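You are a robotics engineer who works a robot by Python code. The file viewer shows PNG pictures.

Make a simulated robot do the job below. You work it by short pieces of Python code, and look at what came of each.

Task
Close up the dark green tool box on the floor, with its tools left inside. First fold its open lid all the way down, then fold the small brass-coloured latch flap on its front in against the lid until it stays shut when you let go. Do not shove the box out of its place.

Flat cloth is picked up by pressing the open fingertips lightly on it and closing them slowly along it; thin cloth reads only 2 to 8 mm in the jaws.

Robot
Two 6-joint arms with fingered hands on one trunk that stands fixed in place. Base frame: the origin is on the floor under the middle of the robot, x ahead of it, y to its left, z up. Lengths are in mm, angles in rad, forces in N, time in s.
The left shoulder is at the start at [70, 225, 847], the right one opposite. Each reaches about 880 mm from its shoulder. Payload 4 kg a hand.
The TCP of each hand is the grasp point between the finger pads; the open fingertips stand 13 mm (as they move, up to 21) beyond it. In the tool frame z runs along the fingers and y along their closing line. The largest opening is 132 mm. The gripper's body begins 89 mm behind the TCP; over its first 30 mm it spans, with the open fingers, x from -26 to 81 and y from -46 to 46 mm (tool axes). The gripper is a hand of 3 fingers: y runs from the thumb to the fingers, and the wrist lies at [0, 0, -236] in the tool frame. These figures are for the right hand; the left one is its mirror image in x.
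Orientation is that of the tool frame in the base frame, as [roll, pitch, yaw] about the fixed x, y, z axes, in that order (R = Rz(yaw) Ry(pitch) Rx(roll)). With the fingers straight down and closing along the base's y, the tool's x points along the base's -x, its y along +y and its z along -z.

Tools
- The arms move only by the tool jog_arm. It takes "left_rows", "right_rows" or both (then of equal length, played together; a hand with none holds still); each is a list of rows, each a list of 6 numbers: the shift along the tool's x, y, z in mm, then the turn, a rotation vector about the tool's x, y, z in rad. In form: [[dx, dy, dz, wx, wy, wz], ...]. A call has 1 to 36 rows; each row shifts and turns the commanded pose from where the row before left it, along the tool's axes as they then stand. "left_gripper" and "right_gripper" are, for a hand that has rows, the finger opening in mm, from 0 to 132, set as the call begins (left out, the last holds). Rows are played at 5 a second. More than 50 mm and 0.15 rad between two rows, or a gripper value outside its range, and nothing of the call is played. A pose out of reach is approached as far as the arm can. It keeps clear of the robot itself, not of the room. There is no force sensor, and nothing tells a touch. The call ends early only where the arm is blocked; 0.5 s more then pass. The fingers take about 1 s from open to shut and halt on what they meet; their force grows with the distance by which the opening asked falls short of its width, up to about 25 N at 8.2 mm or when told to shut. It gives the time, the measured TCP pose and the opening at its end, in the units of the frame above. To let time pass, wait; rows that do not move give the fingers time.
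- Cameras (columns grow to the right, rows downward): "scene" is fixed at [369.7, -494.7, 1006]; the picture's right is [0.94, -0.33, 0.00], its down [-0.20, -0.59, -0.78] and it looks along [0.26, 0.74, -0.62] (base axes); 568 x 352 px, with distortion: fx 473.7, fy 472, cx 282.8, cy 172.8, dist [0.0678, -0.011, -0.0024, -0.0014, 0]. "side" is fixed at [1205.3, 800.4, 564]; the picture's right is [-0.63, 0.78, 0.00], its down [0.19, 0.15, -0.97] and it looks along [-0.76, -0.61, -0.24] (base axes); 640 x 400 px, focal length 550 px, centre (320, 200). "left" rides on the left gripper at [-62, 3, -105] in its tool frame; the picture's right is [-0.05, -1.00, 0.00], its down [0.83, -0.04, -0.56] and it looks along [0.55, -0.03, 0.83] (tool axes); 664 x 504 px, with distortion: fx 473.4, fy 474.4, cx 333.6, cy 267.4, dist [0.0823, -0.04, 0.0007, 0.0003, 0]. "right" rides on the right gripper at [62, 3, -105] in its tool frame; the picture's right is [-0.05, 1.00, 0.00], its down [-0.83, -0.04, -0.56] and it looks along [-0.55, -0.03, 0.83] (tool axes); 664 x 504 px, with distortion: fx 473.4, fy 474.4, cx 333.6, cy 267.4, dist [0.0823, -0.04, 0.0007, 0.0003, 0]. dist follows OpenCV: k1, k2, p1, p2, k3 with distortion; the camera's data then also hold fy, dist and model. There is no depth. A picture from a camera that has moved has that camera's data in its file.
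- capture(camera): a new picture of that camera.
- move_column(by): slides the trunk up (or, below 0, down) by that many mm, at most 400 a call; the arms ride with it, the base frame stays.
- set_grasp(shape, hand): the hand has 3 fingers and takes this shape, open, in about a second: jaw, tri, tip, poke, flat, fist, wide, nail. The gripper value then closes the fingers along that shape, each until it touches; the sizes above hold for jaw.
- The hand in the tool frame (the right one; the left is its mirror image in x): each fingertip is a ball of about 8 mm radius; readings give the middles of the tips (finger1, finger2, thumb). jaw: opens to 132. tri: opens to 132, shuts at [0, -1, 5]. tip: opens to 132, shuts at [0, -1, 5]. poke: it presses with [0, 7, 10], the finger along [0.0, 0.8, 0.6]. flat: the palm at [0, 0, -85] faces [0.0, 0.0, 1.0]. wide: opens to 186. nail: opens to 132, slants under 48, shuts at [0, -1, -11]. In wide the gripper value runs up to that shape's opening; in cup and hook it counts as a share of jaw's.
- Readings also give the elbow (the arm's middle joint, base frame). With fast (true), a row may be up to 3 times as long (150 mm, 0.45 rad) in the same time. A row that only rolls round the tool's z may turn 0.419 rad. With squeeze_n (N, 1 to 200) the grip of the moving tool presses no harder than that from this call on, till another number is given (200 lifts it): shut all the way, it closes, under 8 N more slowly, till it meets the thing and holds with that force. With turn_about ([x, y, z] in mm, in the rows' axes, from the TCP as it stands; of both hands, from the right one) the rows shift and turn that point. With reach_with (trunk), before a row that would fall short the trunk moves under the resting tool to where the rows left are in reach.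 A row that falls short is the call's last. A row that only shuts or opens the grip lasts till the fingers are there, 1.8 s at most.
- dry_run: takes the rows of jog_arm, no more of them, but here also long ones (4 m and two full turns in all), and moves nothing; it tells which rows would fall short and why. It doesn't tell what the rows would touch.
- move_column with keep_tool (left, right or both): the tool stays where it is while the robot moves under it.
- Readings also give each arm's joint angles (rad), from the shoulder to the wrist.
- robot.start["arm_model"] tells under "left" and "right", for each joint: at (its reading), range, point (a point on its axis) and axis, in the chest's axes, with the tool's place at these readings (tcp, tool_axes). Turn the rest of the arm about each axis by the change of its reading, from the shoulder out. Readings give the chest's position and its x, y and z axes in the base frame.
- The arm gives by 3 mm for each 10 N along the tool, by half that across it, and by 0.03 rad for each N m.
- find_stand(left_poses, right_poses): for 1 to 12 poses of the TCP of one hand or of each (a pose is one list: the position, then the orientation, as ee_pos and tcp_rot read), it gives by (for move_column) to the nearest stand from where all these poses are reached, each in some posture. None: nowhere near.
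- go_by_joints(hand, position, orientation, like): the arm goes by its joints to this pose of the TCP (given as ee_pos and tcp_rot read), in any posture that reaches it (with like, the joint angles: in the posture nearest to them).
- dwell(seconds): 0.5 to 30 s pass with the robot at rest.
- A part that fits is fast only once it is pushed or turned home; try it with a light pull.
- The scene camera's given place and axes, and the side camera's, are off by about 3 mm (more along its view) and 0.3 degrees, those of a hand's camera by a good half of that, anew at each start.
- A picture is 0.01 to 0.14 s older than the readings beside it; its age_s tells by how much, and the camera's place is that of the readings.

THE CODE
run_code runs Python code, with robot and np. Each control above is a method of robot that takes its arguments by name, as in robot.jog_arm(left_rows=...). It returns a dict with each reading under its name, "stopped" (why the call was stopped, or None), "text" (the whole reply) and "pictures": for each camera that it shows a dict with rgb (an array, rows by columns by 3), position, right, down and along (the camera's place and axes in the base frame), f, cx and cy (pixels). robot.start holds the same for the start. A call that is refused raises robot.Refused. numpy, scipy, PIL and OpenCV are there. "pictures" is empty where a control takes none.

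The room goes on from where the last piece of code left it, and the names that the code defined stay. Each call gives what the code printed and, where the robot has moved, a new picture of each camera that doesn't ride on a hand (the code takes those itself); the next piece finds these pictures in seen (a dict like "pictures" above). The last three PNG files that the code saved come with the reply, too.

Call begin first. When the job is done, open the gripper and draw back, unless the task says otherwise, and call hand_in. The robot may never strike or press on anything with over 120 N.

Request:
begin()

```text
The code runs in /workdir/runs/start0.
t: 0.0
left_ee_pos: [335.4, 380.0, 434.7]
left_tcp_rot: [3.139, 0.001, -3.14]
left_finger_gap: 132.0
left_shape: jaw
left_fingertips: [[-12.1, 74.2, 4.5], [12.5, 74.6, 5.2], [-0.4, -75.7, 3.8]]
left_joint angles: [2.487, 1.447, 0.0, 2.211, 1.204, 0.979, -0.771]
left_elbow: [119.8, 543.3, 861.2]
right_ee_pos: [659.6, -224.0, 565.9]
right_tcp_rot: [-3.141, -0.002, -3.142]
right_finger_gap: 132.2
right_shape: jaw
right_fingertips: [[11.4, 74.3, 5.6], [-11.5, 74.3, 4.5], [0.2, -75.6, 4.3]]
right_joint angles: [2.068, 0.0, 0.0, 1.115, 0.0, -0.935, -1.571]
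right_elbow: [370.0, -225.0, 972.6]
trunk travel left (down, up): [-380.0, 460.0]
chest position: [17.4, 0.9, 846.0]
chest axes: [[0.9998, 0.0, -0.0191], [0.0, 1.0, 0.0], [0.0191, 0.0, 0.9998]]
at 0 s; pictures: scene, side
```

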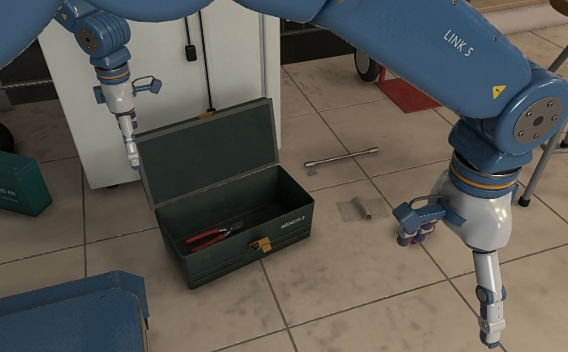

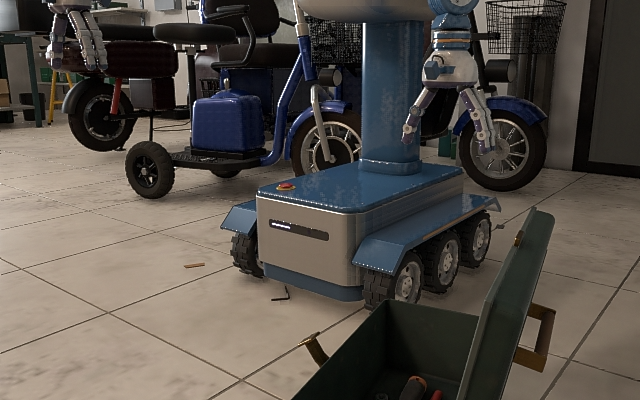

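```python
from PIL import Image
import cv2, json
print(robot.start.keys())
print(robot.start['arm_model'])
for k,v in robot.start['pictures'].items():
    print(k, {a:b for a,b in v.items() if a!='rgb'})
def save(p,name,scale=1,box=None):
    im=Image.fromarray(np.asarray(p['rgb']).astype(np.uint8))
    if box: im=im.crop(box)
    if scale!=1: im=im.resize((int(im.width*scale),int(im.height*scale)),Image.LANCZOS)
    im.save(name)
l=robot.capture(camera='left')
print(l.keys())
L0=l['pictures']['left']
print({a:b for a,b in L0.items() if a!='rgb'})
save(L0,'l.png',1.5)
S0=robot.start['pictures']['scene']; D0=robot.start['pictures']['side']
save(S0,'s.png',4,(110,70,350,310))
save(D0,'d.png',3,(270,180,610,400))
```

```text
dict_keys(['stopped', 'text', 't', 'left_ee_pos', 'left_tcp_rot', 'left_finger_gap', 'left_shape', 'left_fingertips', 'left_joint angles', 'left_elbow', 'right_ee_pos', 'right_tcp_rot', 'right_finger_gap', 'right_shape', 'right_fingertips', 'right_joint angles', 'right_elbow', 'trunk travel left (down, up)', 'chest position', 'chest axes', 'pictures', 'arm_model'])
{'left': {'at': [2.48692, 1.44758, 0.0, 2.21168, 1.20358, 0.97948, -0.77144], 'range': [[-1.15192, 2.96706], [-0.40143, 2.56563], [0.0, 0.0], [0.03491, 2.51327], [-2.86234, 2.86234], [-2.00713, 2.00713], [-3.00197, 3.00197]], 'point': [[53.8, 155.0, 1.4], [53.8, 225.0, 1.4], [60.9, 321.0, 11.0], [101.5, 545.1, 15.5], [178.8, 508.7, -47.1], [308.6, 380.6, -162.6], [310.8, 380.7, -217.5]], 'axis': [[0.0, -1.0, 0.0], [-0.8047, 0.0, 0.5937], [0.0, 0.0, 0.0], [-0.5892, 0.123, -0.7986], [-0.6014, 0.5934, 0.535], [0.7152, 0.6983, 0.0295], [-0.0396, -0.0017, 0.9992]], 'slides': [False, False, False, False, False, False, False], 'tcp': [317.9, 381.0, -398.7], 'tool_axes': [[-0.9992, -0.0016, -0.0396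], [-0.0017, 1.0, 0.0016], [0.0396, 0.0017, -0.9992]]}, 'right': {'at': [2.06839, 0.0, 0.0, 1.11579, 0.0, -0.93515, -1.5708], 'range': [[-1.15192, 2.96706], [-0.40143, 2.56563], [0.0, 0.0], [0.03491, 2.51327], [-2.86234, 2.86234], [-2.00713, 2.00713], [-3.00197, 3.00197]], 'point': [[53.8, -155.0, 1.4], [53.8, -225.0, 1.4], [138.0, -225.0, 49.2], [349.1, -225.0, 134.7], [449.9, -225.0, 102.1], [628.2, -225.0, -19.6], [630.2, -225.0, -74.6]], 'axis': [[0.0, -1.0, 0.0], [0.494, 0.0, -0.8695], [0.0, 0.0, 0.0], [0.0, 1.0, 0.0], [0.8258, 0.0, -0.5639], [0.0, -1.0, 0.0], [0.0365, 0.0, -0.9993]], 'slides': [False, False, False, False, False, False, False], 'tcp': [636.8, -225.0, -255.8], 'tool_axes': [[-0.9993, 0.0, -0.0365], [0.0, 1.0, 0.0], [0.0365, 0.0, -0.9993]]}}
scene {'position': array([ 369.7, -494.7, 1006. ]), 'right': array([ 0.9447, -0.328 ,  0.    ]), 'down': array([-0.2033, -0.5857, -0.7846]), 'along': array([ 0.2573,  0.7412, -0.62  ]), 'f': 473.7, 'cx': 282.8, 'cy': 172.8, 'fy': 472.0, 'dist': array([ 0.0678, -0.011 , -0.0024, -0.0014,  0.    ]), 'model': 'radial', 'age_s': 0.041}
right {'position': array([ 596.5, -222.2,  669.9]), 'right': array([ 5.240e-02,  9.986e-01, -1.000e-04]), 'down': array([ 0.831 , -0.0435,  0.5545]), 'along': array([ 0.5538, -0.029 , -0.8321]), 'f': 473.4, 'cx': 333.6, 'cy': 267.4, 'fy': 474.4, 'dist': array([ 0.0823, -0.04  ,  0.0007,  0.0003,  0.    ]), 'model': 'radial', 'age_s': 0.026}
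left {'position': array([395.7, 384. , 541.2]), 'right': array([ 5.310e-02, -9.986e-01, -8.000e-04]), 'down': array([-0.832 , -0.0447,  0.5528]), 'along': array([-0.5521, -0.0287, -0.8333]), 'f': 473.4, 'cx': 333.6, 'cy': 267.4, 'fy': 474.4, 'dist': array([ 0.0823, -0.04  ,  0.0007,  0.0003,  0.    ]), 'model': 'radial', 'age_s': 0.051}
side {'position': array([1205.3,  800.4,  564. ]), 'right': array([-0.6252,  0.7805,  0.    ]), 'down': array([ 0.189 ,  0.1514, -0.9702]), 'along': array([-0.7573, -0.6066, -0.2421]), 'f': 549.5, 'cx': 320.0, 'cy': 200.0, 'age_s': 0.042}
dict_keys(['stopped', 'text', 'taken', 'pictures'])
{'position': array([395.7, 384. , 541.2]), 'right': array([ 5.310e-02, -9.986e-01, -8.000e-04]), 'down': array([-0.832 , -0.0447,  0.5528]), 'along': array([-0.5521, -0.0287, -0.8333]), 'f': 473.4, 'cx': 333.6, 'cy': 267.4, 'fy': 474.4, 'dist': array([ 0.0823, -0.04  ,  0.0007,  0.0003,  0.    ]), 'model': 'radial', 'age_s': 0.051}
at 0 s; pictures: l.png, s.png, d.png
```

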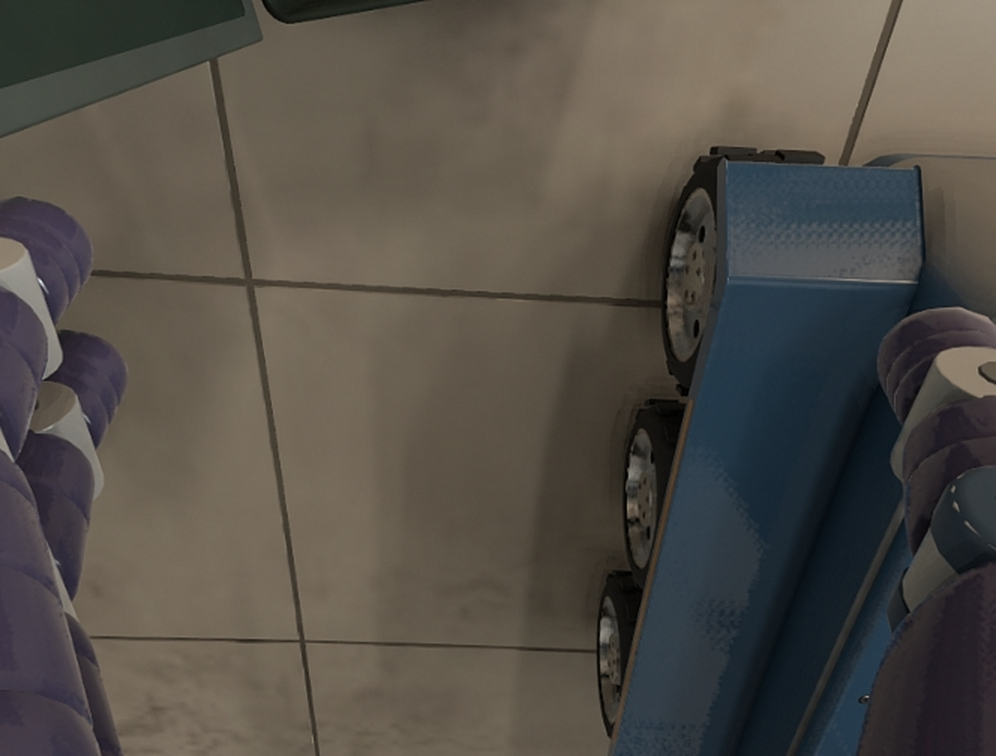

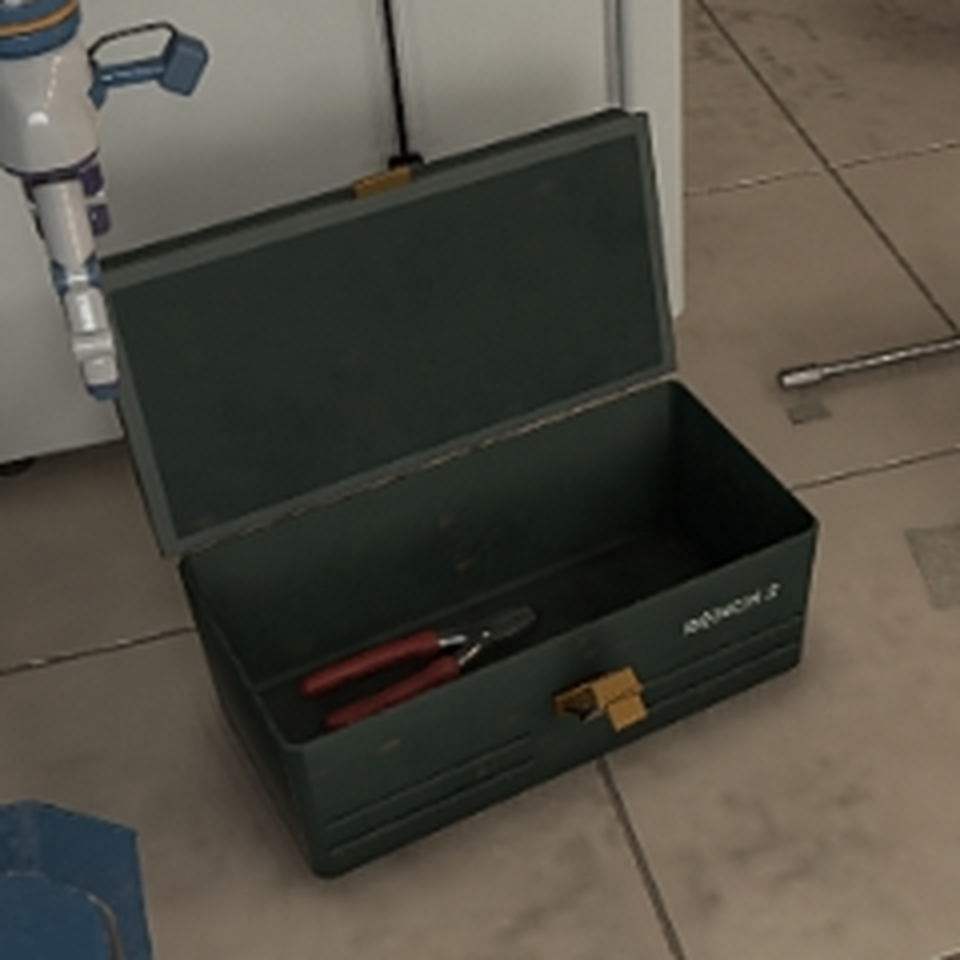

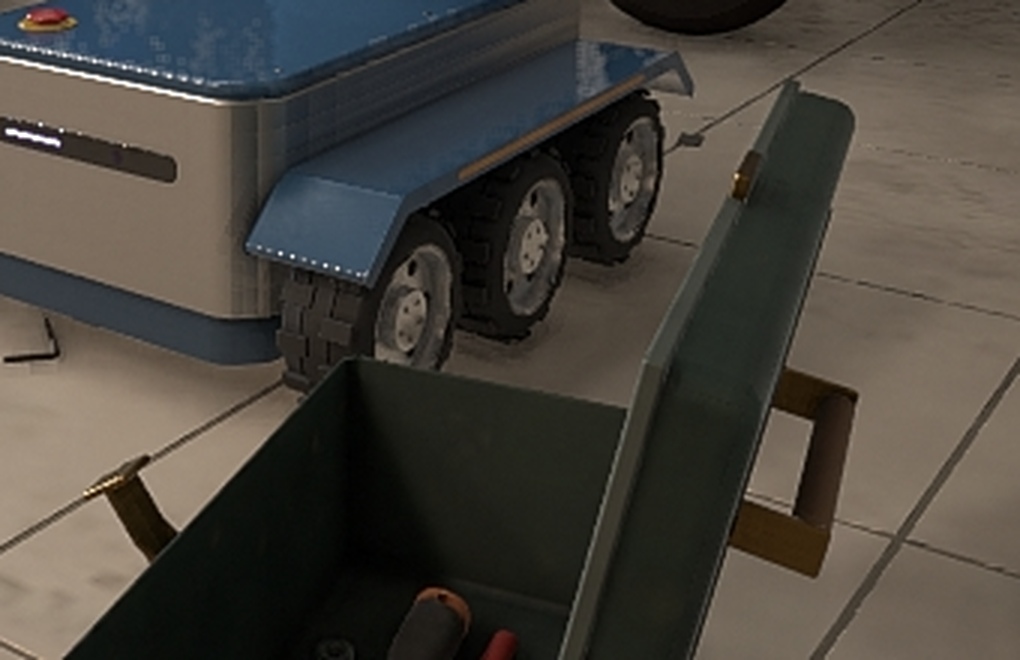

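```python
from scipy.spatial.transform import Rotation as Rot
np.set_printoptions(precision=1,suppress=True)
def Kd(p):
    K=np.array([[p['f'],0,p['cx']],[0,p.get('fy',p['f']),p['cy']],[0,0,1.]])
    return K,np.array(p.get('dist',np.zeros(5)),float)
def Rc(p): return np.array([p['right'],p['down'],p['along']],float)
def ray(p,u,v):
    K,d=Kd(p)
    x,y=cv2.undistortPoints(np.array([[[u,v]]],float),K,d)[0,0]
    r=Rc(p).T@np.array([x,y,1]); return np.array(p['position'],float),r/np.linalg.norm(r)
def proj(p,X):
    K,d=Kd(p); X=np.atleast_2d(np.array(X,float))
    c=(X-p['position'])@Rc(p).T
    return cv2.projectPoints(c,np.zeros(3),np.zeros(3),K,d)[0][:,0]
def tri(*obs):
    A=np.zeros((3,3));b=np.zeros(3);rs=[]
    for p,u,v in obs:
        o,r=ray(p,u,v);M=np.eye(3)-np.outer(r,r);A+=M;b+=M@o;rs.append((o,M))
    X=np.linalg.solve(A,b)
    return X,[round(float(np.linalg.norm(M@(X-o))),1) for o,M in rs]
def onz(p,u,v,z):
    o,r=ray(p,u,v); return o+r*(z-o[2])/r[2]
sc=lambda u,v:(S0,110+u/4-.5,70+v/4-.5)
sd=lambda u,v:(D0,270+u/3-.5,180+v/3-.5)
print('A',tri(sc(297,750),sd(347,358)))
print('C',tri(sc(645,113),sd(650,362)))
print('B',tri(sc(100,288),sd(790,82)))
print('catch',tri(sc(383,183),sd(745,175)))
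print('latch',tri(sc(630,725),sd(90,492)))
print('bfl',onz(*sc(325,878),0),'bfr',onz(*sc(800,665),0))
for z in (130,140,150):
  print(z,[onz(*sc(*q),z) for q in [(297,750),(817,522),(675,380),(180,560)]])
r=robot.capture(camera='right');R0=r['pictures']['right'];save(R0,'r.png',1.5)
save(S0,'s.png',2)
```

```text
A (array([397.8, 307.5, 142.2]), [0.1, 0.1])
C (array([724. , 621.8, 345.8]), [3.3, 3.3])
B (array([342.5, 537.5, 342.3]), [2.0, 2.0])
catch (array([530. , 582.3, 350.8]), [2.3, 2.3])
latch (array([597. , 273.4, 125.6]), [2.2, 2.2])
bfl [400.8 324.    0. ] bfr [763.2 400.2   0. ]
130 [array([398.1, 318.9, 130. ]), array([774.4, 408.7, 130. ]), array([733.6, 595.8, 130. ]), array([353.2, 514.2, 130. ])]
140 [array([397.8, 309.6, 140. ]), array([769.8, 398.4, 140. ]), array([729.4, 583.4, 140. ]), array([353.4, 502.7, 140. ])]
150 [array([397.5, 300.3, 150. ]), array([765.1, 388. , 150. ]), array([725.3, 570.9, 150. ]), array([353.6, 491.2, 150. ])]
at 0 s; pictures: r.png, s.png
```

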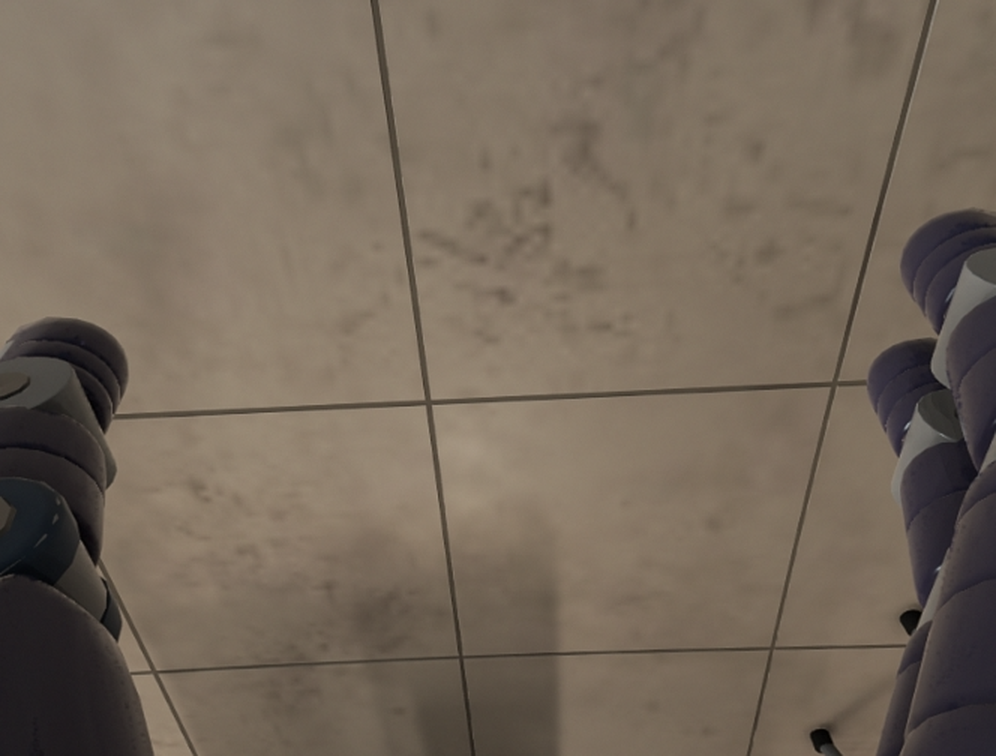

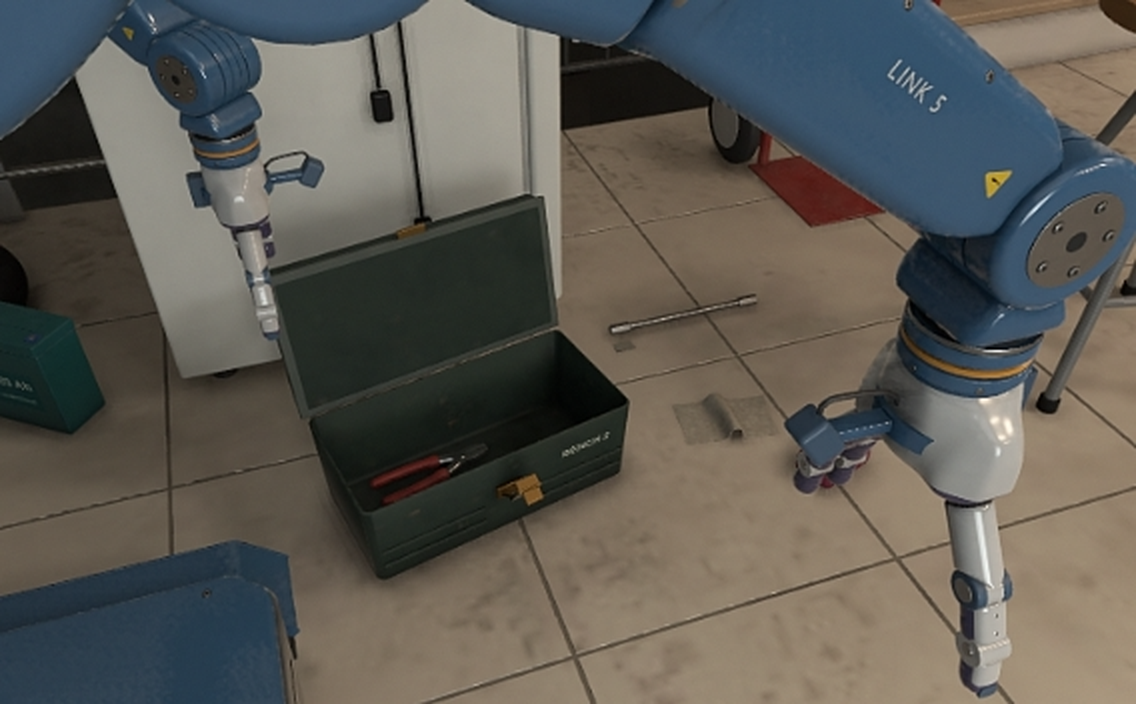

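```python
print('cabinet',onz(S0,92,189,20),onz(S0,280,148,20), 'battery',onz(S0,36,216,0))
state=dict(robot.start)
def upd(r):
    for k,v in r.items():
        if k not in('pictures','text'): state[k]=v
    return r
def pose(h):
    return np.array(state[h+'_ee_pos'],float),Rot.from_euler('xyz',state[h+'_tcp_rot']).as_matrix()
def mkrows(p,R,wps,step=30,astep=0.1):
    rows=[]
    for P,Q in wps:
        P=np.array(P,float)
        rv=Rot.from_matrix(R.T@Q).as_rotvec()
        n=max(1,int(np.ceil(max(np.linalg.norm(P-p)/step,np.linalg.norm(rv)/astep)-1e-6)))
        d=(P-p)/n
        for i in range(n):
            rows.append([float(x) for x in np.r_[R.T@d,rv/n]])
            R=R@Rot.from_rotvec(rv/n).as_matrix()
        p=P
    return rows
def show(h):
    p,R=pose(h)
    print(h,'t',state['t'],'pos',p,'box',tobox(p),'z',np.round(R[:,2],3).tolist(),'y',np.round(R[:,1],3).tolist(),'gap',state[h+'_finger_gap'],'q',state[h+'_joint angles'],'elbow',state[h+'_elbow'],'stop',state['stopped'])
def go(h,wps,step=30,astep=0.1,grip=None,dry=False,**kw):
    p,R=pose(h); rows=mkrows(p,R,wps,step,astep)
    if dry:
        r=robot.dry_run(**{h+'_rows':rows}); print(r['text']); return r
    for i in range(0,len(rows),36):
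        a={h+'_rows':rows[i:i+36]}
        if grip is not None: a[h+'_gripper']=grip
        r=upd(robot.jog_arm(**a,**kw))
        if r['stopped']: print(r['text']); break
    show(h); return r
ang=np.radians(12.8)
U=np.array([np.cos(ang),np.sin(ang),0]);V=np.array([-np.sin(ang),np.cos(ang),0]);Z=np.array([0,0,1.])
O=np.array([398,310,0.])
def B(u,v,z): return O+u*U+v*V+z*Z
def tobox(p): d=np.array(p)-O; return np.array([d@U,d@V,d[2]])
def Rtilt(deg):
    # tool x=-U, z tilted from down toward +V
    t=np.radians(deg); z=-Z*np.cos(t)+V*np.sin(t); x=-U; return np.array([x,np.cross(z,x),z]).T
def eul(R): return Rot.from_matrix(R).as_euler('xyz').tolist()
def PP(P,R): return [float(x) for x in P]+eul(R)
poses=[PP(B(80,250,335),Rtilt(0)),PP(B(80,150,335),Rtilt(10)),PP(B(80,50,290),Rtilt(35)),PP(B(80,-10,170),Rtilt(55)),PP(B(192,-70,125),Rtilt(30)),PP(B(200,60,450),Rtilt(0))]
print(robot.find_stand(left_poses=poses)['text'])
```

```text
cabinet [178.2 803.3  20. ] [816.7 823.6  20. ] battery [ 14.5 751.3   0. ]
by: None
at 0 s; pictures: scene, side
```

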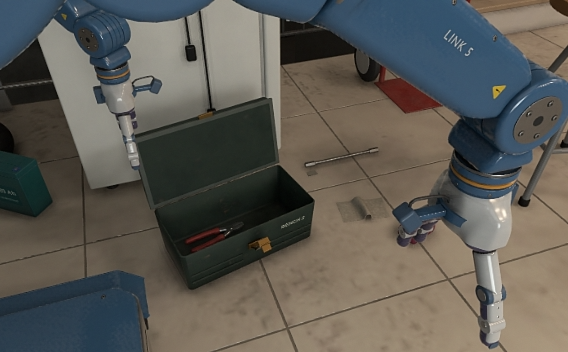

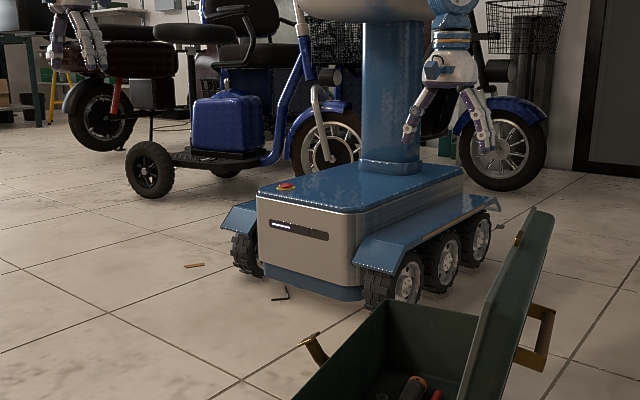

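```python
for P in poses:
    print(np.array(P), robot.find_stand(left_poses=[P])['text'].split('\n')[0])
from scipy.optimize import least_squares
AM=robot.start['arm_model']
def fk(h,q,dz=0):
    m=AM[h]; C=np.array(robot.start['chest axes']).T; c=np.array(robot.start['chest position'])+[0,0,dz]
    R=np.eye(3);t=np.zeros(3);pts=[]
    for i in range(7):
        p=np.array(m['point'][i]);a=np.array(m['axis'][i]);pts.append(c+C@(R@p+t))
        if np.linalg.norm(a)<.5: continue
        Ri=Rot.from_rotvec(a/np.linalg.norm(a)*(q[i]-m['at'][i])).as_matrix()
        t=t+R@(p-Ri@p);R=R@Ri
    return c+C@(R@np.array(m['tcp'])+t), C@R@np.array(m['tool_axes']).T, pts
print(fk('left',AM['left']['at'])[:2])
idx=[0,1,3,4,5,6]
def ik(h,P,Q,dz,q0):
    rg=np.array(AM[h]['range'])[idx]
    def full(x): q=np.zeros(7);q[idx]=x;return q
    def f(x):
        p,R,_=fk(h,full(x),dz); return np.r_[p-P,200*Rot.from_matrix(R.T@Q).as_rotvec()]
    x0=np.clip(np.array(q0)[idx],rg[:,0]+1e-3,rg[:,1]-1e-3)
    s=least_squares(f,x0,bounds=(rg[:,0],rg[:,1]))
    return full(s.x),np.linalg.norm(s.fun)
for dz in (0,-100,-200,-300):
    q=AM['left']['at'];print(dz)
    for P in poses:
        q,e=ik('left',np.array(P[:3]),Rot.from_euler('xyz',P[3:]).as_matrix(),dz,q)
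        print('  ',np.round(q,2).tolist(),round(e,1),fk('left',q,dz)[2][3])
```

```text
[420.6 571.5 335.    3.1   0.   -2.9] by: -200.0
[442.8 474.  335.    3.    0.   -2.9] by: 0.0
[464.9 376.5 290.    2.5   0.   -2.9] by: -100.0
[478.2 318.  170.    2.2   0.   -2.9] by: -300.0
[600.7 284.3 125.    2.6   0.   -2.9] by: -300.0
[579.7 412.8 450.    3.1   0.   -2.9] by: -100.0
(array([327.6, 381.9, 441.3]), array([[-1., -0.,  0.],
       [-0.,  1.,  0.],
       [-0.,  0., -1.]]))
0
   [2.97, 2.14, 0.0, 1.43, 1.02, 1.19, -1.47] 35.0 [ 70.6 497.5 669.9]
   [2.97, 2.37, 0.0, 1.72, 0.58, 1.38, -1.24] 49.2 [ 60.5 450.4 613.1]
   [2.97, 2.57, 0.0, 1.79, 0.32, 1.44, -1.28] 127.8 [ 53.8 401.6 574.8]
   [2.91, 2.57, 0.0, 1.65, 0.4, 1.21, -1.38] 250.3 [ 38.2 401.6 576.2]
   [2.97, 2.57, 0.0, 1.51, 0.71, 0.95, -1.54] 286.1 [ 53.8 401.6 574.8]
   [2.97, 2.07, 0.0, 1.88, 1.01, 1.09, -1.07] 130.2 [ 74.1 509.5 689.9]
-100
   [2.16, 1.06, 0.0, 1.43, 2.23, 0.67, -1.54] 0.0 [217.9 507.8 809. ]
   [2.11, 0.72, 0.0, 1.69, 1.94, 0.55, -0.89] 0.0 [293.9 439.7 844.5]
   [1.78, 0.05, 0.0, 1.55, 2.03, 0.7, -0.36] 0.0 [392.4 242.5 785.4]
   [1.02, -0.16, 0.0, 0.45, 2.14, 1.3, -0.53] 0.0 [327.2 175.8 554.3]
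   [1.0, -0.07, 0.0, 0.19, 2.51, 0.94, -0.9] 37.4 [326.3 203.4 548. ]
   [2.15, 0.44, 0.0, 1.3, 2.82, 0.83, -1.5] 0.0 [331.5 364.5 880.4]
-200
   [2.69, 1.33, 0.0, 1.56, 1.82, 1.12, -1.36] 0.0 [132.  539.  702.8]
   [2.46, 0.86, 0.0, 1.82, 1.88, 0.84, -0.93] 0.0 [227.  470.6 790.7]
   [2.08, 0.06, 0.0, 1.76, 2.09, 0.75, -0.46] 0.0 [367.5 246.3 775.8]
   [1.49, -0.2, 0.0, 1.13, 2.17, 1.15, -0.36] 0.0 [383.9 161.7 591.5]
   [1.19, -0.09, 0.0, 0.27, 2.56, 1.16, -0.96] 0.0 [358.1 197.1 498.7]
   [2.35, 0.45, 0.0, 1.31, 2.78, 1.02, -1.48] 0.0 [299.  365.5 829.6]
-300
   [2.97, 1.33, 0.0, 1.56, 1.82, 1.42, -1.36] 4.7 [114.3 538.9 617.7]
   [2.75, 0.9, 0.0, 1.84, 1.95, 1.11, -1.01] 0.0 [175.5 478.6 720.1]
   [2.35, 0.07, 0.0, 1.87, 2.21, 0.86, -0.63] 0.0 [321.3 249.  750.9]
   [1.81, -0.25, 0.0, 1.45, 2.25, 1.11, -0.39] 0.0 [381.9 146.3 591.9]
   [1.66, -0.11, 0.0, 0.93, 2.56, 1.0, -0.85] 0.0 [393.4 191.8 545.4]
   [2.48, 0.42, 0.0, 1.22, 2.8, 1.24, -1.5] 0.0 [275.1 356.7 761.5]
at 0 s; pictures: scene, side
```

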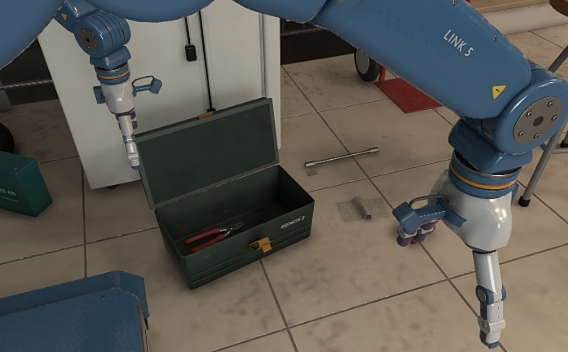

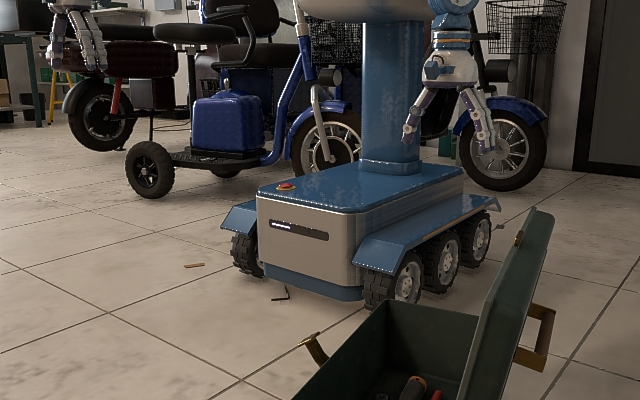

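```python
go('left',[(B(200,40,460),Rtilt(0))],dry=True)
go('left',[(B(200,40,460),Rtilt(0))])
r=upd(robot.move_column(by=-150,keep_tool='left'));print(r['text'])
L1=robot.capture(camera='left')['pictures']['left'];save(L1,'l.png',1.5)
```

```text
left hand would fall short: row 9 (row 9: joint 4 at its end (1 is at the shoulder); short by 21.0 mm and 0.017 rad; another posture of the arm reaches the last pose; with reach_with the robot looks for a place from which the rows are in reach)
left fingertips at the last pose, as now bent (base frame): [[578.0, 470.0, 460.0], [554.0, 465.0, 459.0], [599.0, 322.0, 462.0]]
left t 2.9 pos [561.3 396.  464. ] box [178.3  47.7 464. ] z [0.011, -0.001, -1.0] y [-0.204, 0.979, -0.004] gap 132.0 q [2.051, 0.443, 0.0, 1.428, 2.8, 0.583, -1.48] elbow [341.9, 366.0, 955.0] stop None
t: 5.8
left_ee_pos: [562.0, 396.1, 465.0]
left_tcp_rot: [-3.14, 0.008, -2.934]
left_finger_gap: 132.0
left_shape: jaw
left_fingertips: [[-12.1, 74.2, 4.5], [12.5, 74.6, 5.2], [-0.4, -75.7, 3.8]]
left_joint angles: [2.414, 0.478, 0.0, 1.518, 2.684, 0.862, -1.396]
left_elbow: [282.8, 373.4, 888.9]
right_ee_pos: [659.3, -226.4, 416.6]
right_tcp_rot: [-3.141, -0.004, -3.142]
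right_finger_gap: 132.2
right_shape: jaw
right_fingertips: [[11.4, 74.3, 5.6], [-11.5, 74.3, 4.5], [0.2, -75.6, 4.3]]
right_joint angles: [2.058, 0.0, 0.0, 1.093, 0.0, -0.949, -1.571]
right_elbow: [370.6, -225.8, 824.7]
trunk travel left (down, up): [-230.0, 610.0]
chest position: [12.9, 0.5, 695.5]
chest axes: [[0.9998, 0.0, -0.0191], [0.0, 1.0, 0.0001], [0.0191, -0.0001, 0.9998]]
at 6 s; pictures: scene, side, l.png
```

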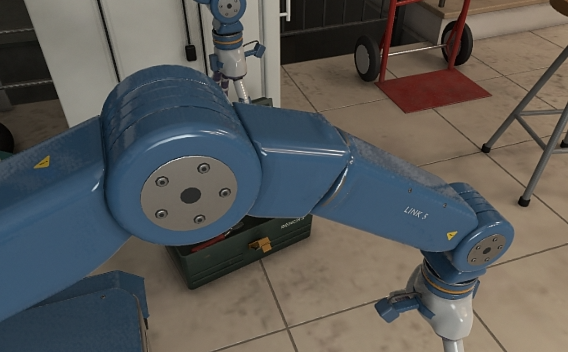

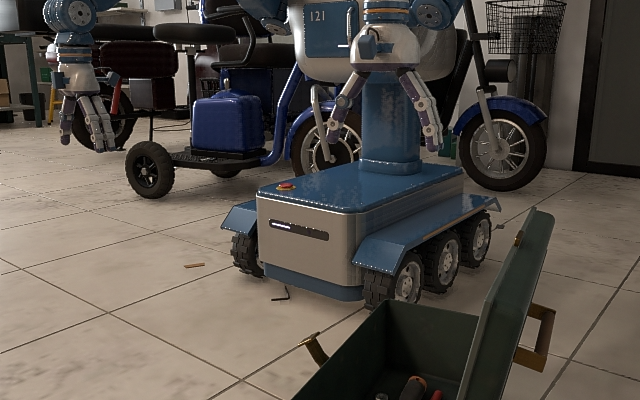

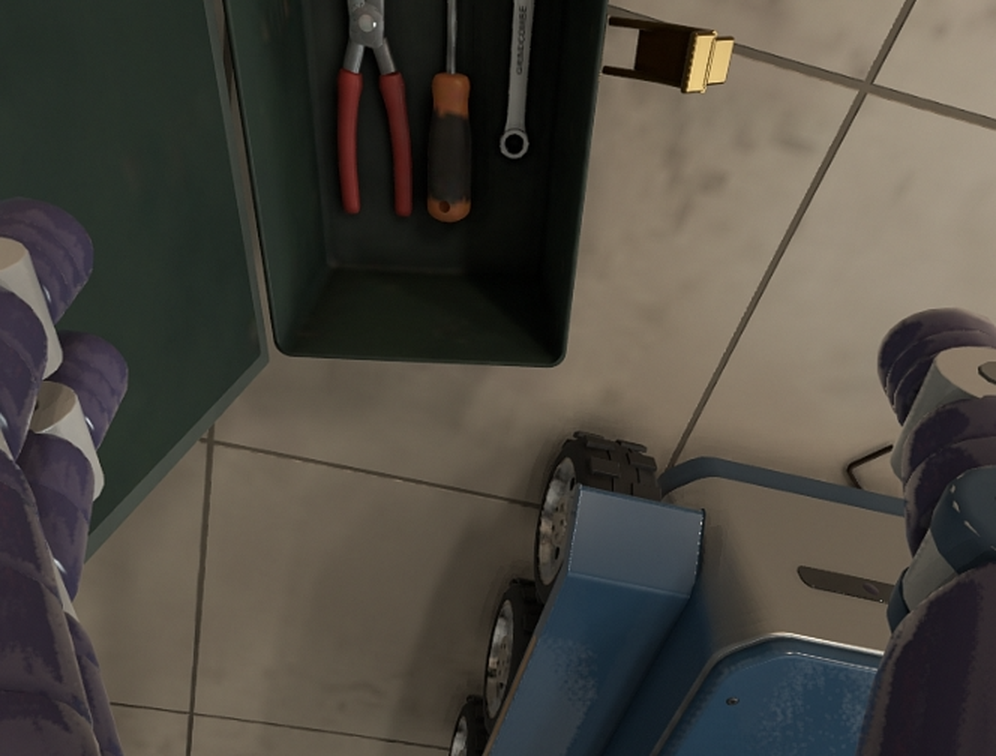

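```python
def frame(z,xhint):
    z=np.array(z,float);z/=np.linalg.norm(z);x=np.array(xhint,float);x-=z*(x@z);x/=np.linalg.norm(x);return np.array([x,np.cross(z,x),z]).T
lc=lambda p,u,v,s=1.5:(p,(u+.5)/s-.5,(v+.5)/s-.5)
print('front-left rim',tri(lc(L1,564,364),sc(297,750),sd(347,358)))
print('back-left rim',tri(lc(L1,277,354),sc(181,562)))
print('lid hinge corner',tri(lc(L1,268,360),sc(163,556)))
for nm,X in dict(fl=tri(lc(L1,564,364),sc(297,750),sd(347,358))[0],bl=tri(lc(L1,277,354),sc(181,562))[0],hc=tri(lc(L1,268,360),sc(163,556))[0]).items(): print(nm,tobox(X))
for q in [(608,5),(590,160),(570,345),(225,30),(250,200),(270,330)]: print(q,tobox(onz(*lc(L1,*q),141)))
for P,z in [((480,-300,230),(0.6,0.35,-0.72)),((450,-330,260),(0.7,0.1,-0.6)),((420,-400,260),(0.7,0.1,-0.6)),((400,-450,300),(0.5,0,-0.8))]:
    Q=frame(z,(-1,-0.5,0))
    q,e=ik('right',np.array(P),Q,-200,state['right_joint angles']);pts=fk('right',q,-200)[2]
    print(P,np.round(q,2).tolist(),round(e,1),'elbow',pts[3],proj(S0,pts[3]),'wrist',pts[5],proj(S0,pts[5]))
```

```text
front-left rim (array([395.1, 305.4, 143.7]), [4.2, 2.6, 2.8])
back-left rim (array([352.6, 493.7, 147.6]), [1.8, 1.8])
lid hinge corner (array([344. , 500.4, 148. ]), [0.6, 0.6])
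fl [ -3.8  -3.9 143.7]
bl [ -3.5 189.2 147.6]
hc [-10.5 197.6 148. ]
(608, 5) [205.3  -9.2 141. ]
(590, 160) [127.7  -8.4 141. ]
(570, 345) [  4.9  -7.8 141. ]
(225, 30) [186.1 191.6 141. ]
(250, 200) [ 96.7 193.8 141. ]
(270, 330) [  9.3 194.9 141. ]
(480, -300, 230) [1.97, 0.82, 0.0, 2.0, -0.95, 0.56, -1.89] 0.0 elbow [ 286.4 -459.   705.4] [[ 40.3 787.8]] wrist [ 338.3 -382.7  400.1] [[209.1 628.2]]
(450, -330, 260) [2.04, 1.06, 0.0, 2.23, -0.54, 0.84, -2.82] 0.0 elbow [ 226.  -505.2  690.8] [[-170.1 1126.1]] wrist [ 271.6 -355.5  412.9] [[127.9 620.5]]
(420, -400, 260) [2.09, 1.47, 0.0, 2.12, -0.72, 0.66, -3.0] 30.6 elbow [ 115.5 -544.9  637. ] [[ 53. 526.]] wrist [ 243.3 -404.5  380.8] [[103.5 724.1]]
(400, -450, 300) [2.62, 1.57, 0.0, 2.18, -2.36, -0.97, -1.15] 61.5 elbow [  97.2 -546.7  631.4] [[308.2 104.1]] wrist [ 338.3 -390.3  493.3] [[200.5 614.5]]
at 6 s; pictures: none, as the robot has not moved
```

```python
Q=frame((0.6,0.35,-0.72),(-1,-0.5,0))
r=go('right',[((490,-300,290),Q)],dry=True)
if 'short' not in r['text']:
    go('right',[((490,-300,290),Q)])
    r=upd(robot.move_column(by=-50,keep_tool='left'));show('left');show('right')
    R1=robot.capture(camera='right')['pictures']['right'];save(R1,'r.png',1.5)
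```

```text
right hand would fall short: row 5, 6, 7, 8, 9 (row 5: joint 6 at its end (1 is at the shoulder); short by 10.0 mm and 0.035 rad; another posture of the arm reaches the last pose; with reach_with the robot looks for a place from which the rows are in reach)
right fingertips at the last pose, as now bent (base frame): [[451.0, -234.0, 282.0], [467.0, -227.0, 299.0], [525.0, -364.0, 282.0]]
at 6 s; pictures: scene, side
```

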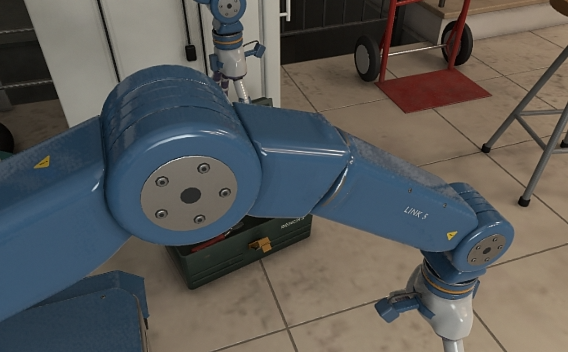

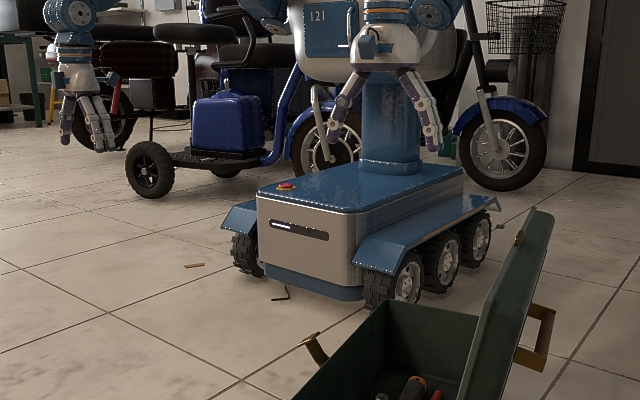

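```python
q,e=ik('right',np.array([490,-300,290.]),Q,-150,[1.97,0.82,0,2,-0.95,0.56,-1.89]);print(q,e)
try:
    r=upd(robot.go_by_joints(hand='right',position=[490,-300,290],orientation=eul(Q),like=[float(x) for x in q]));show('right')
    r=upd(robot.move_column(by=-50,keep_tool='left'));show('left');show('right')
    R1=robot.capture(camera='right')['pictures']['right'];save(R1,'r.png',1.5)
except robot.Refused as ex: print(ex)
```

```text
[ 2.   0.8  0.   2.  -1.   0.5 -1.9] 1.120968460285782e-13
right t 8.8 pos [ 491.2 -300.4  291.2] box [ -44.3 -615.9  291.2] z [0.596, 0.352, -0.721] y [-0.448, 0.892, 0.066] gap 132.3 q [2.046, 0.86, 0.0, 2.03, -0.932, 0.515, -1.943] elbow [270.0, -471.1, 768.0] stop None
left t 10.3 pos [561.8 396.2 464.6] box [178.8  47.8 464.6] z [0.012, -0.001, -1.0] y [-0.204, 0.979, -0.004] gap 132.0 q [2.506, 0.473, 0.0, 1.503, 2.693, 0.965, -1.403] elbow [265.0, 371.8, 859.7] stop None
right t 10.3 pos [ 491.2 -300.1  241.3] box [ -44.3 -615.6  241.3] z [0.598, 0.351, -0.721] y [-0.445, 0.893, 0.066] gap 132.3 q [2.046, 0.86, 0.0, 2.028, -0.934, 0.515, -1.941] elbow [268.8, -469.6, 717.2] stop None
at 10 s; pictures: scene, side, r.png
```

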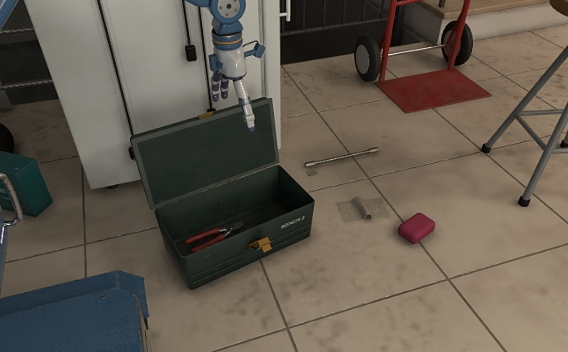

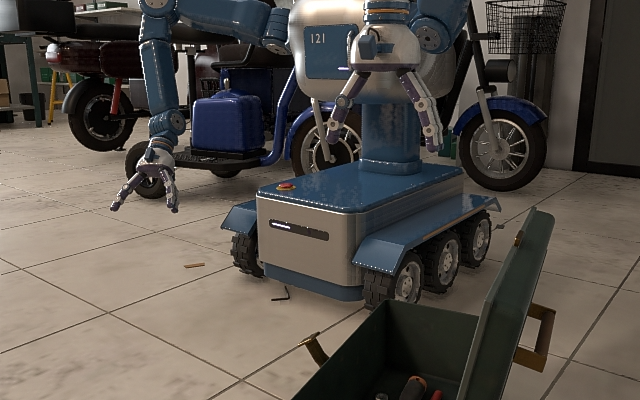

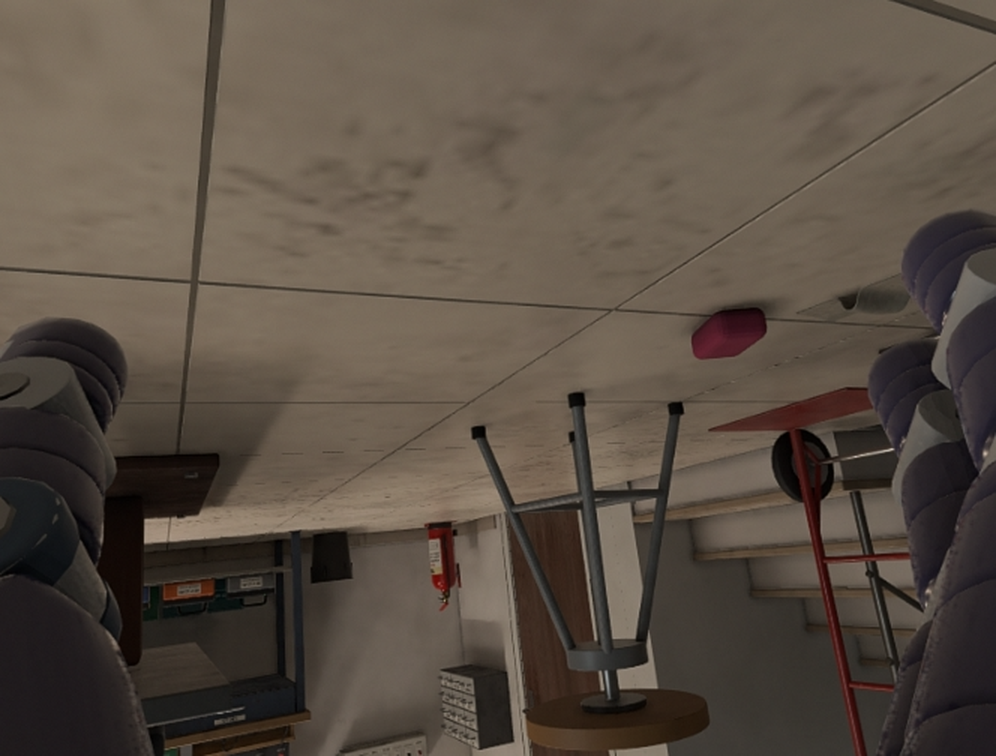

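```python
S1=seen['scene'];D1=seen['side']
wps=[(B(85,250,420),Rtilt(0))]
go('left',wps+[(B(85,250,325),Rtilt(0)),(B(85,150,330),Rtilt(10)),(B(85,50,280),Rtilt(35)),(B(85,-10,170),Rtilt(55))],step=50,astep=0.15,dry=True)
go('left',wps)
L2=robot.capture(camera='left')['pictures']['left'];save(L2,'l.png',1.5)
```

```text
every row is in reach
left fingertips at the last pose, as now bent (base frame): [[485.0, 366.0, 227.0], [462.0, 361.0, 227.0], [493.0, 280.0, 105.0]]
left t 12.7 pos [428.7 570.8 418.1] box [ 87.7 247.5 418.1] z [-0.029, 0.0, -1.0] y [-0.219, 0.976, 0.007] gap 132.0 q [3.0, 1.386, 0.0, 1.569, 1.759, 1.44, -1.351] elbow [106.9, 542.5, 700.1] stop None
at 13 s; pictures: scene, side, l.png
```

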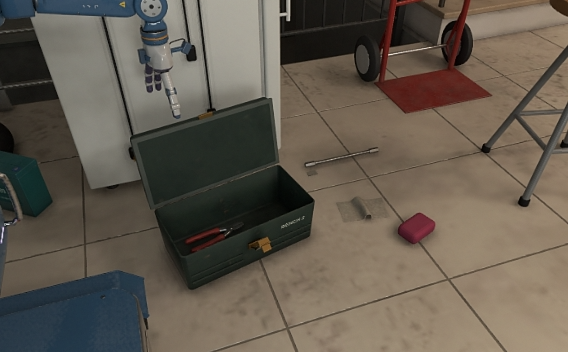

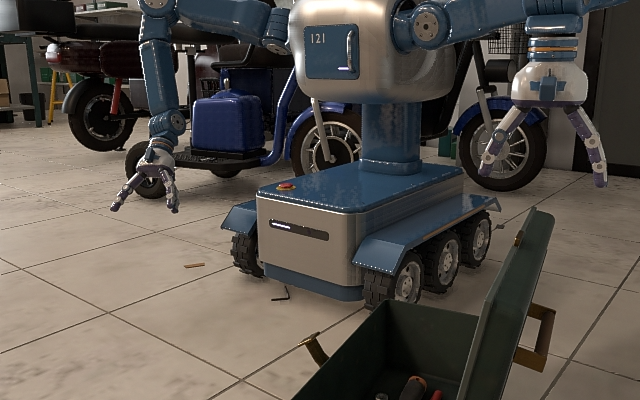

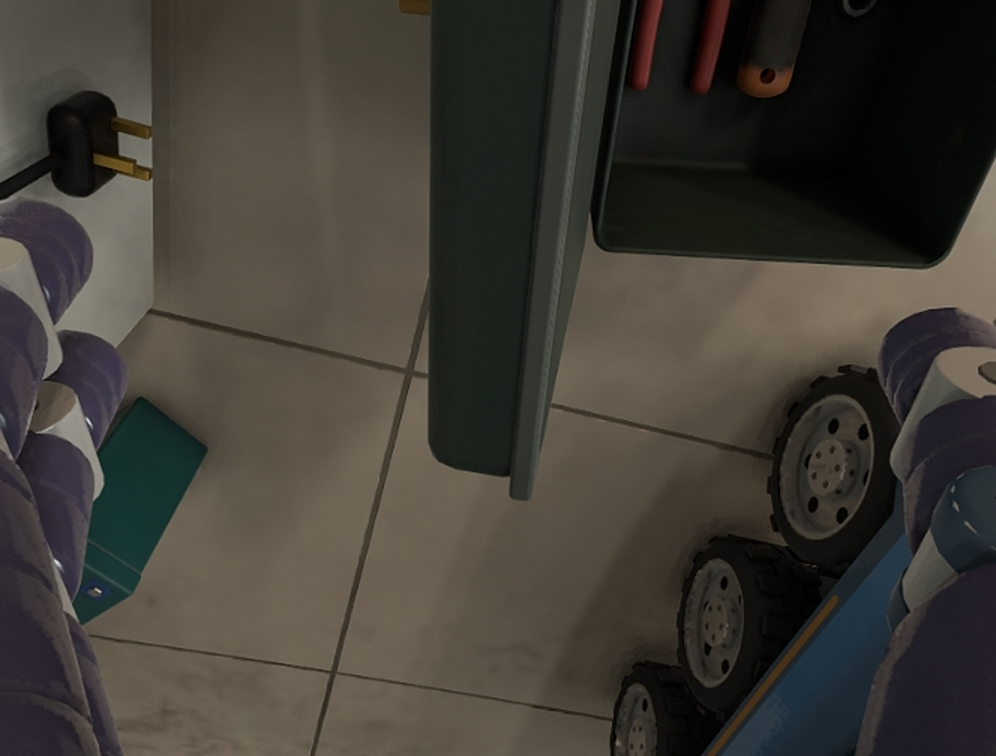

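```python
for nm,o in dict(inner=[lc(L2,530,499),sd(790,81)],fl_outer=[lc(L2,511,498),sd(801,84)],outer=[lc(L2,433,455),sd(853,108)],rim_fl=[lc(L2,945,266),lc(L1,564,364),sd(347,358)],rim_bl=[lc(L2,597,249),lc(L1,277,354)]).items():
    X,e=tri(*o);print(nm,tobox(X),e)
for q in [(530,499),(597,0),(511,498),(562,0)]: print(q,tobox(onz(*lc(L2,*q),345)))
for q in [(429,440),(431,0)]: print(q,tobox(onz(*lc(L2,*q),332)))
save(S1,'s.png',4,(110,70,350,310))
```

```text
inner [-14.8 233.9 341.8] [0.6, 0.6]
fl_outer [-16.  239.9 340.5] [0.1, 0.1]
outer [ -4.  267.1 333.6] [0.1, 0.1]
rim_fl [-11.   -6.1 138.3] [1.3, 1.0, 0.9]
rim_bl [ -6.  191.  146.4] [0.1, 0.1]
(530, 499) [-11.9 233.6 345. ]
(597, 0) [134.  230.4 345. ]
(511, 498) [-11.8 240.  345. ]
(562, 0) [133.6 237.9 345. ]
(429, 440) [  1.1 268.7 332. ]
(431, 0) [130.6 267.  332. ]
at 13 s; pictures: s.png
```

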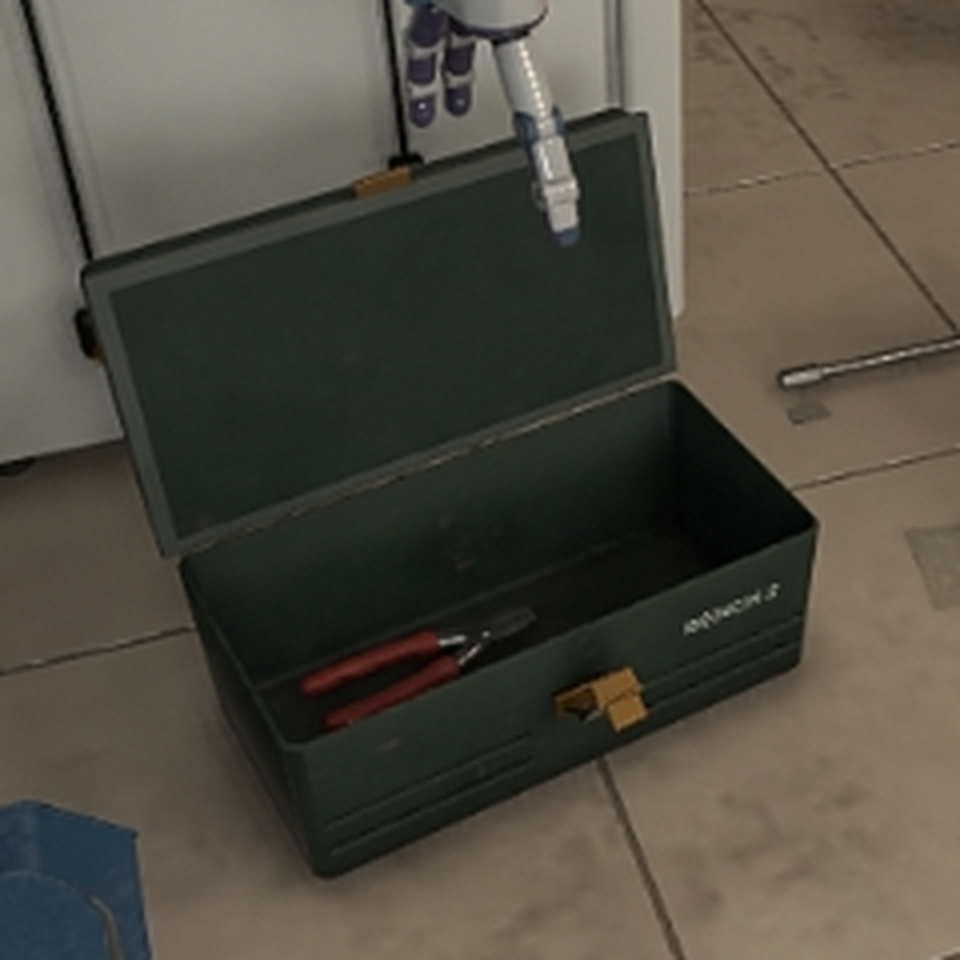

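```python
HV,HZ=196.,143.
def LP(th,r,n,u=85):
    t=np.radians(th); return B(u,HV-r*np.cos(t)+n*np.sin(t),HZ+r*np.sin(t)+n*np.cos(t))
go('left',[(B(85,248,375),Rtilt(0))],grip=80,step=15)
go('left',[(B(85,247,319),Rtilt(0))],step=12)
L3=robot.capture(camera='left')['pictures']['left'];save(L3,'l0.png',1)
r=upd(robot.jog_arm(left_rows=[[0]*6]*3,left_gripper=52));show('left');print(state['left_fingertips'])
L3=robot.capture(camera='left')['pictures']['left'];save(L3,'l.png',1.5)
```

```text
left t 13.9 pos [428.8 570.5 375.3] box [ 87.7 247.2 375.3] z [-0.011, -0.003, -1.0] y [-0.229, 0.974, -0.001] gap 87.2 q [2.943, 1.449, 0.0, 1.587, 1.691, 1.361, -1.325] elbow [107.1, 544.4, 679.2] stop None
left t 15.8 pos [424.5 570.3 318.7] box [ 83.5 248.  318.7] z [0.019, 0.005, -1.0] y [-0.222, 0.975, 0.001] gap 79.4 q [2.806, 1.478, 0.0, 1.592, 1.651, 1.196, -1.325] elbow [106.4, 544.4, 665.0] stop None
left t 16.9 pos [424.2 570.  318.9] box [ 83.2 247.7 318.9] z [0.019, 0.007, -1.0] y [-0.222, 0.975, 0.003] gap 51.7 q [2.817, 1.487, 0.0, 1.593, 1.641, 1.206, -1.321] elbow [107.0, 548.5, 663.3] stop None
[[-11.7, 34.5, 4.9], [11.6, 33.5, 5.2], [0.0, -34.9, 3.7]]
at 17 s; pictures: scene, side, l0.png, l.png
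```

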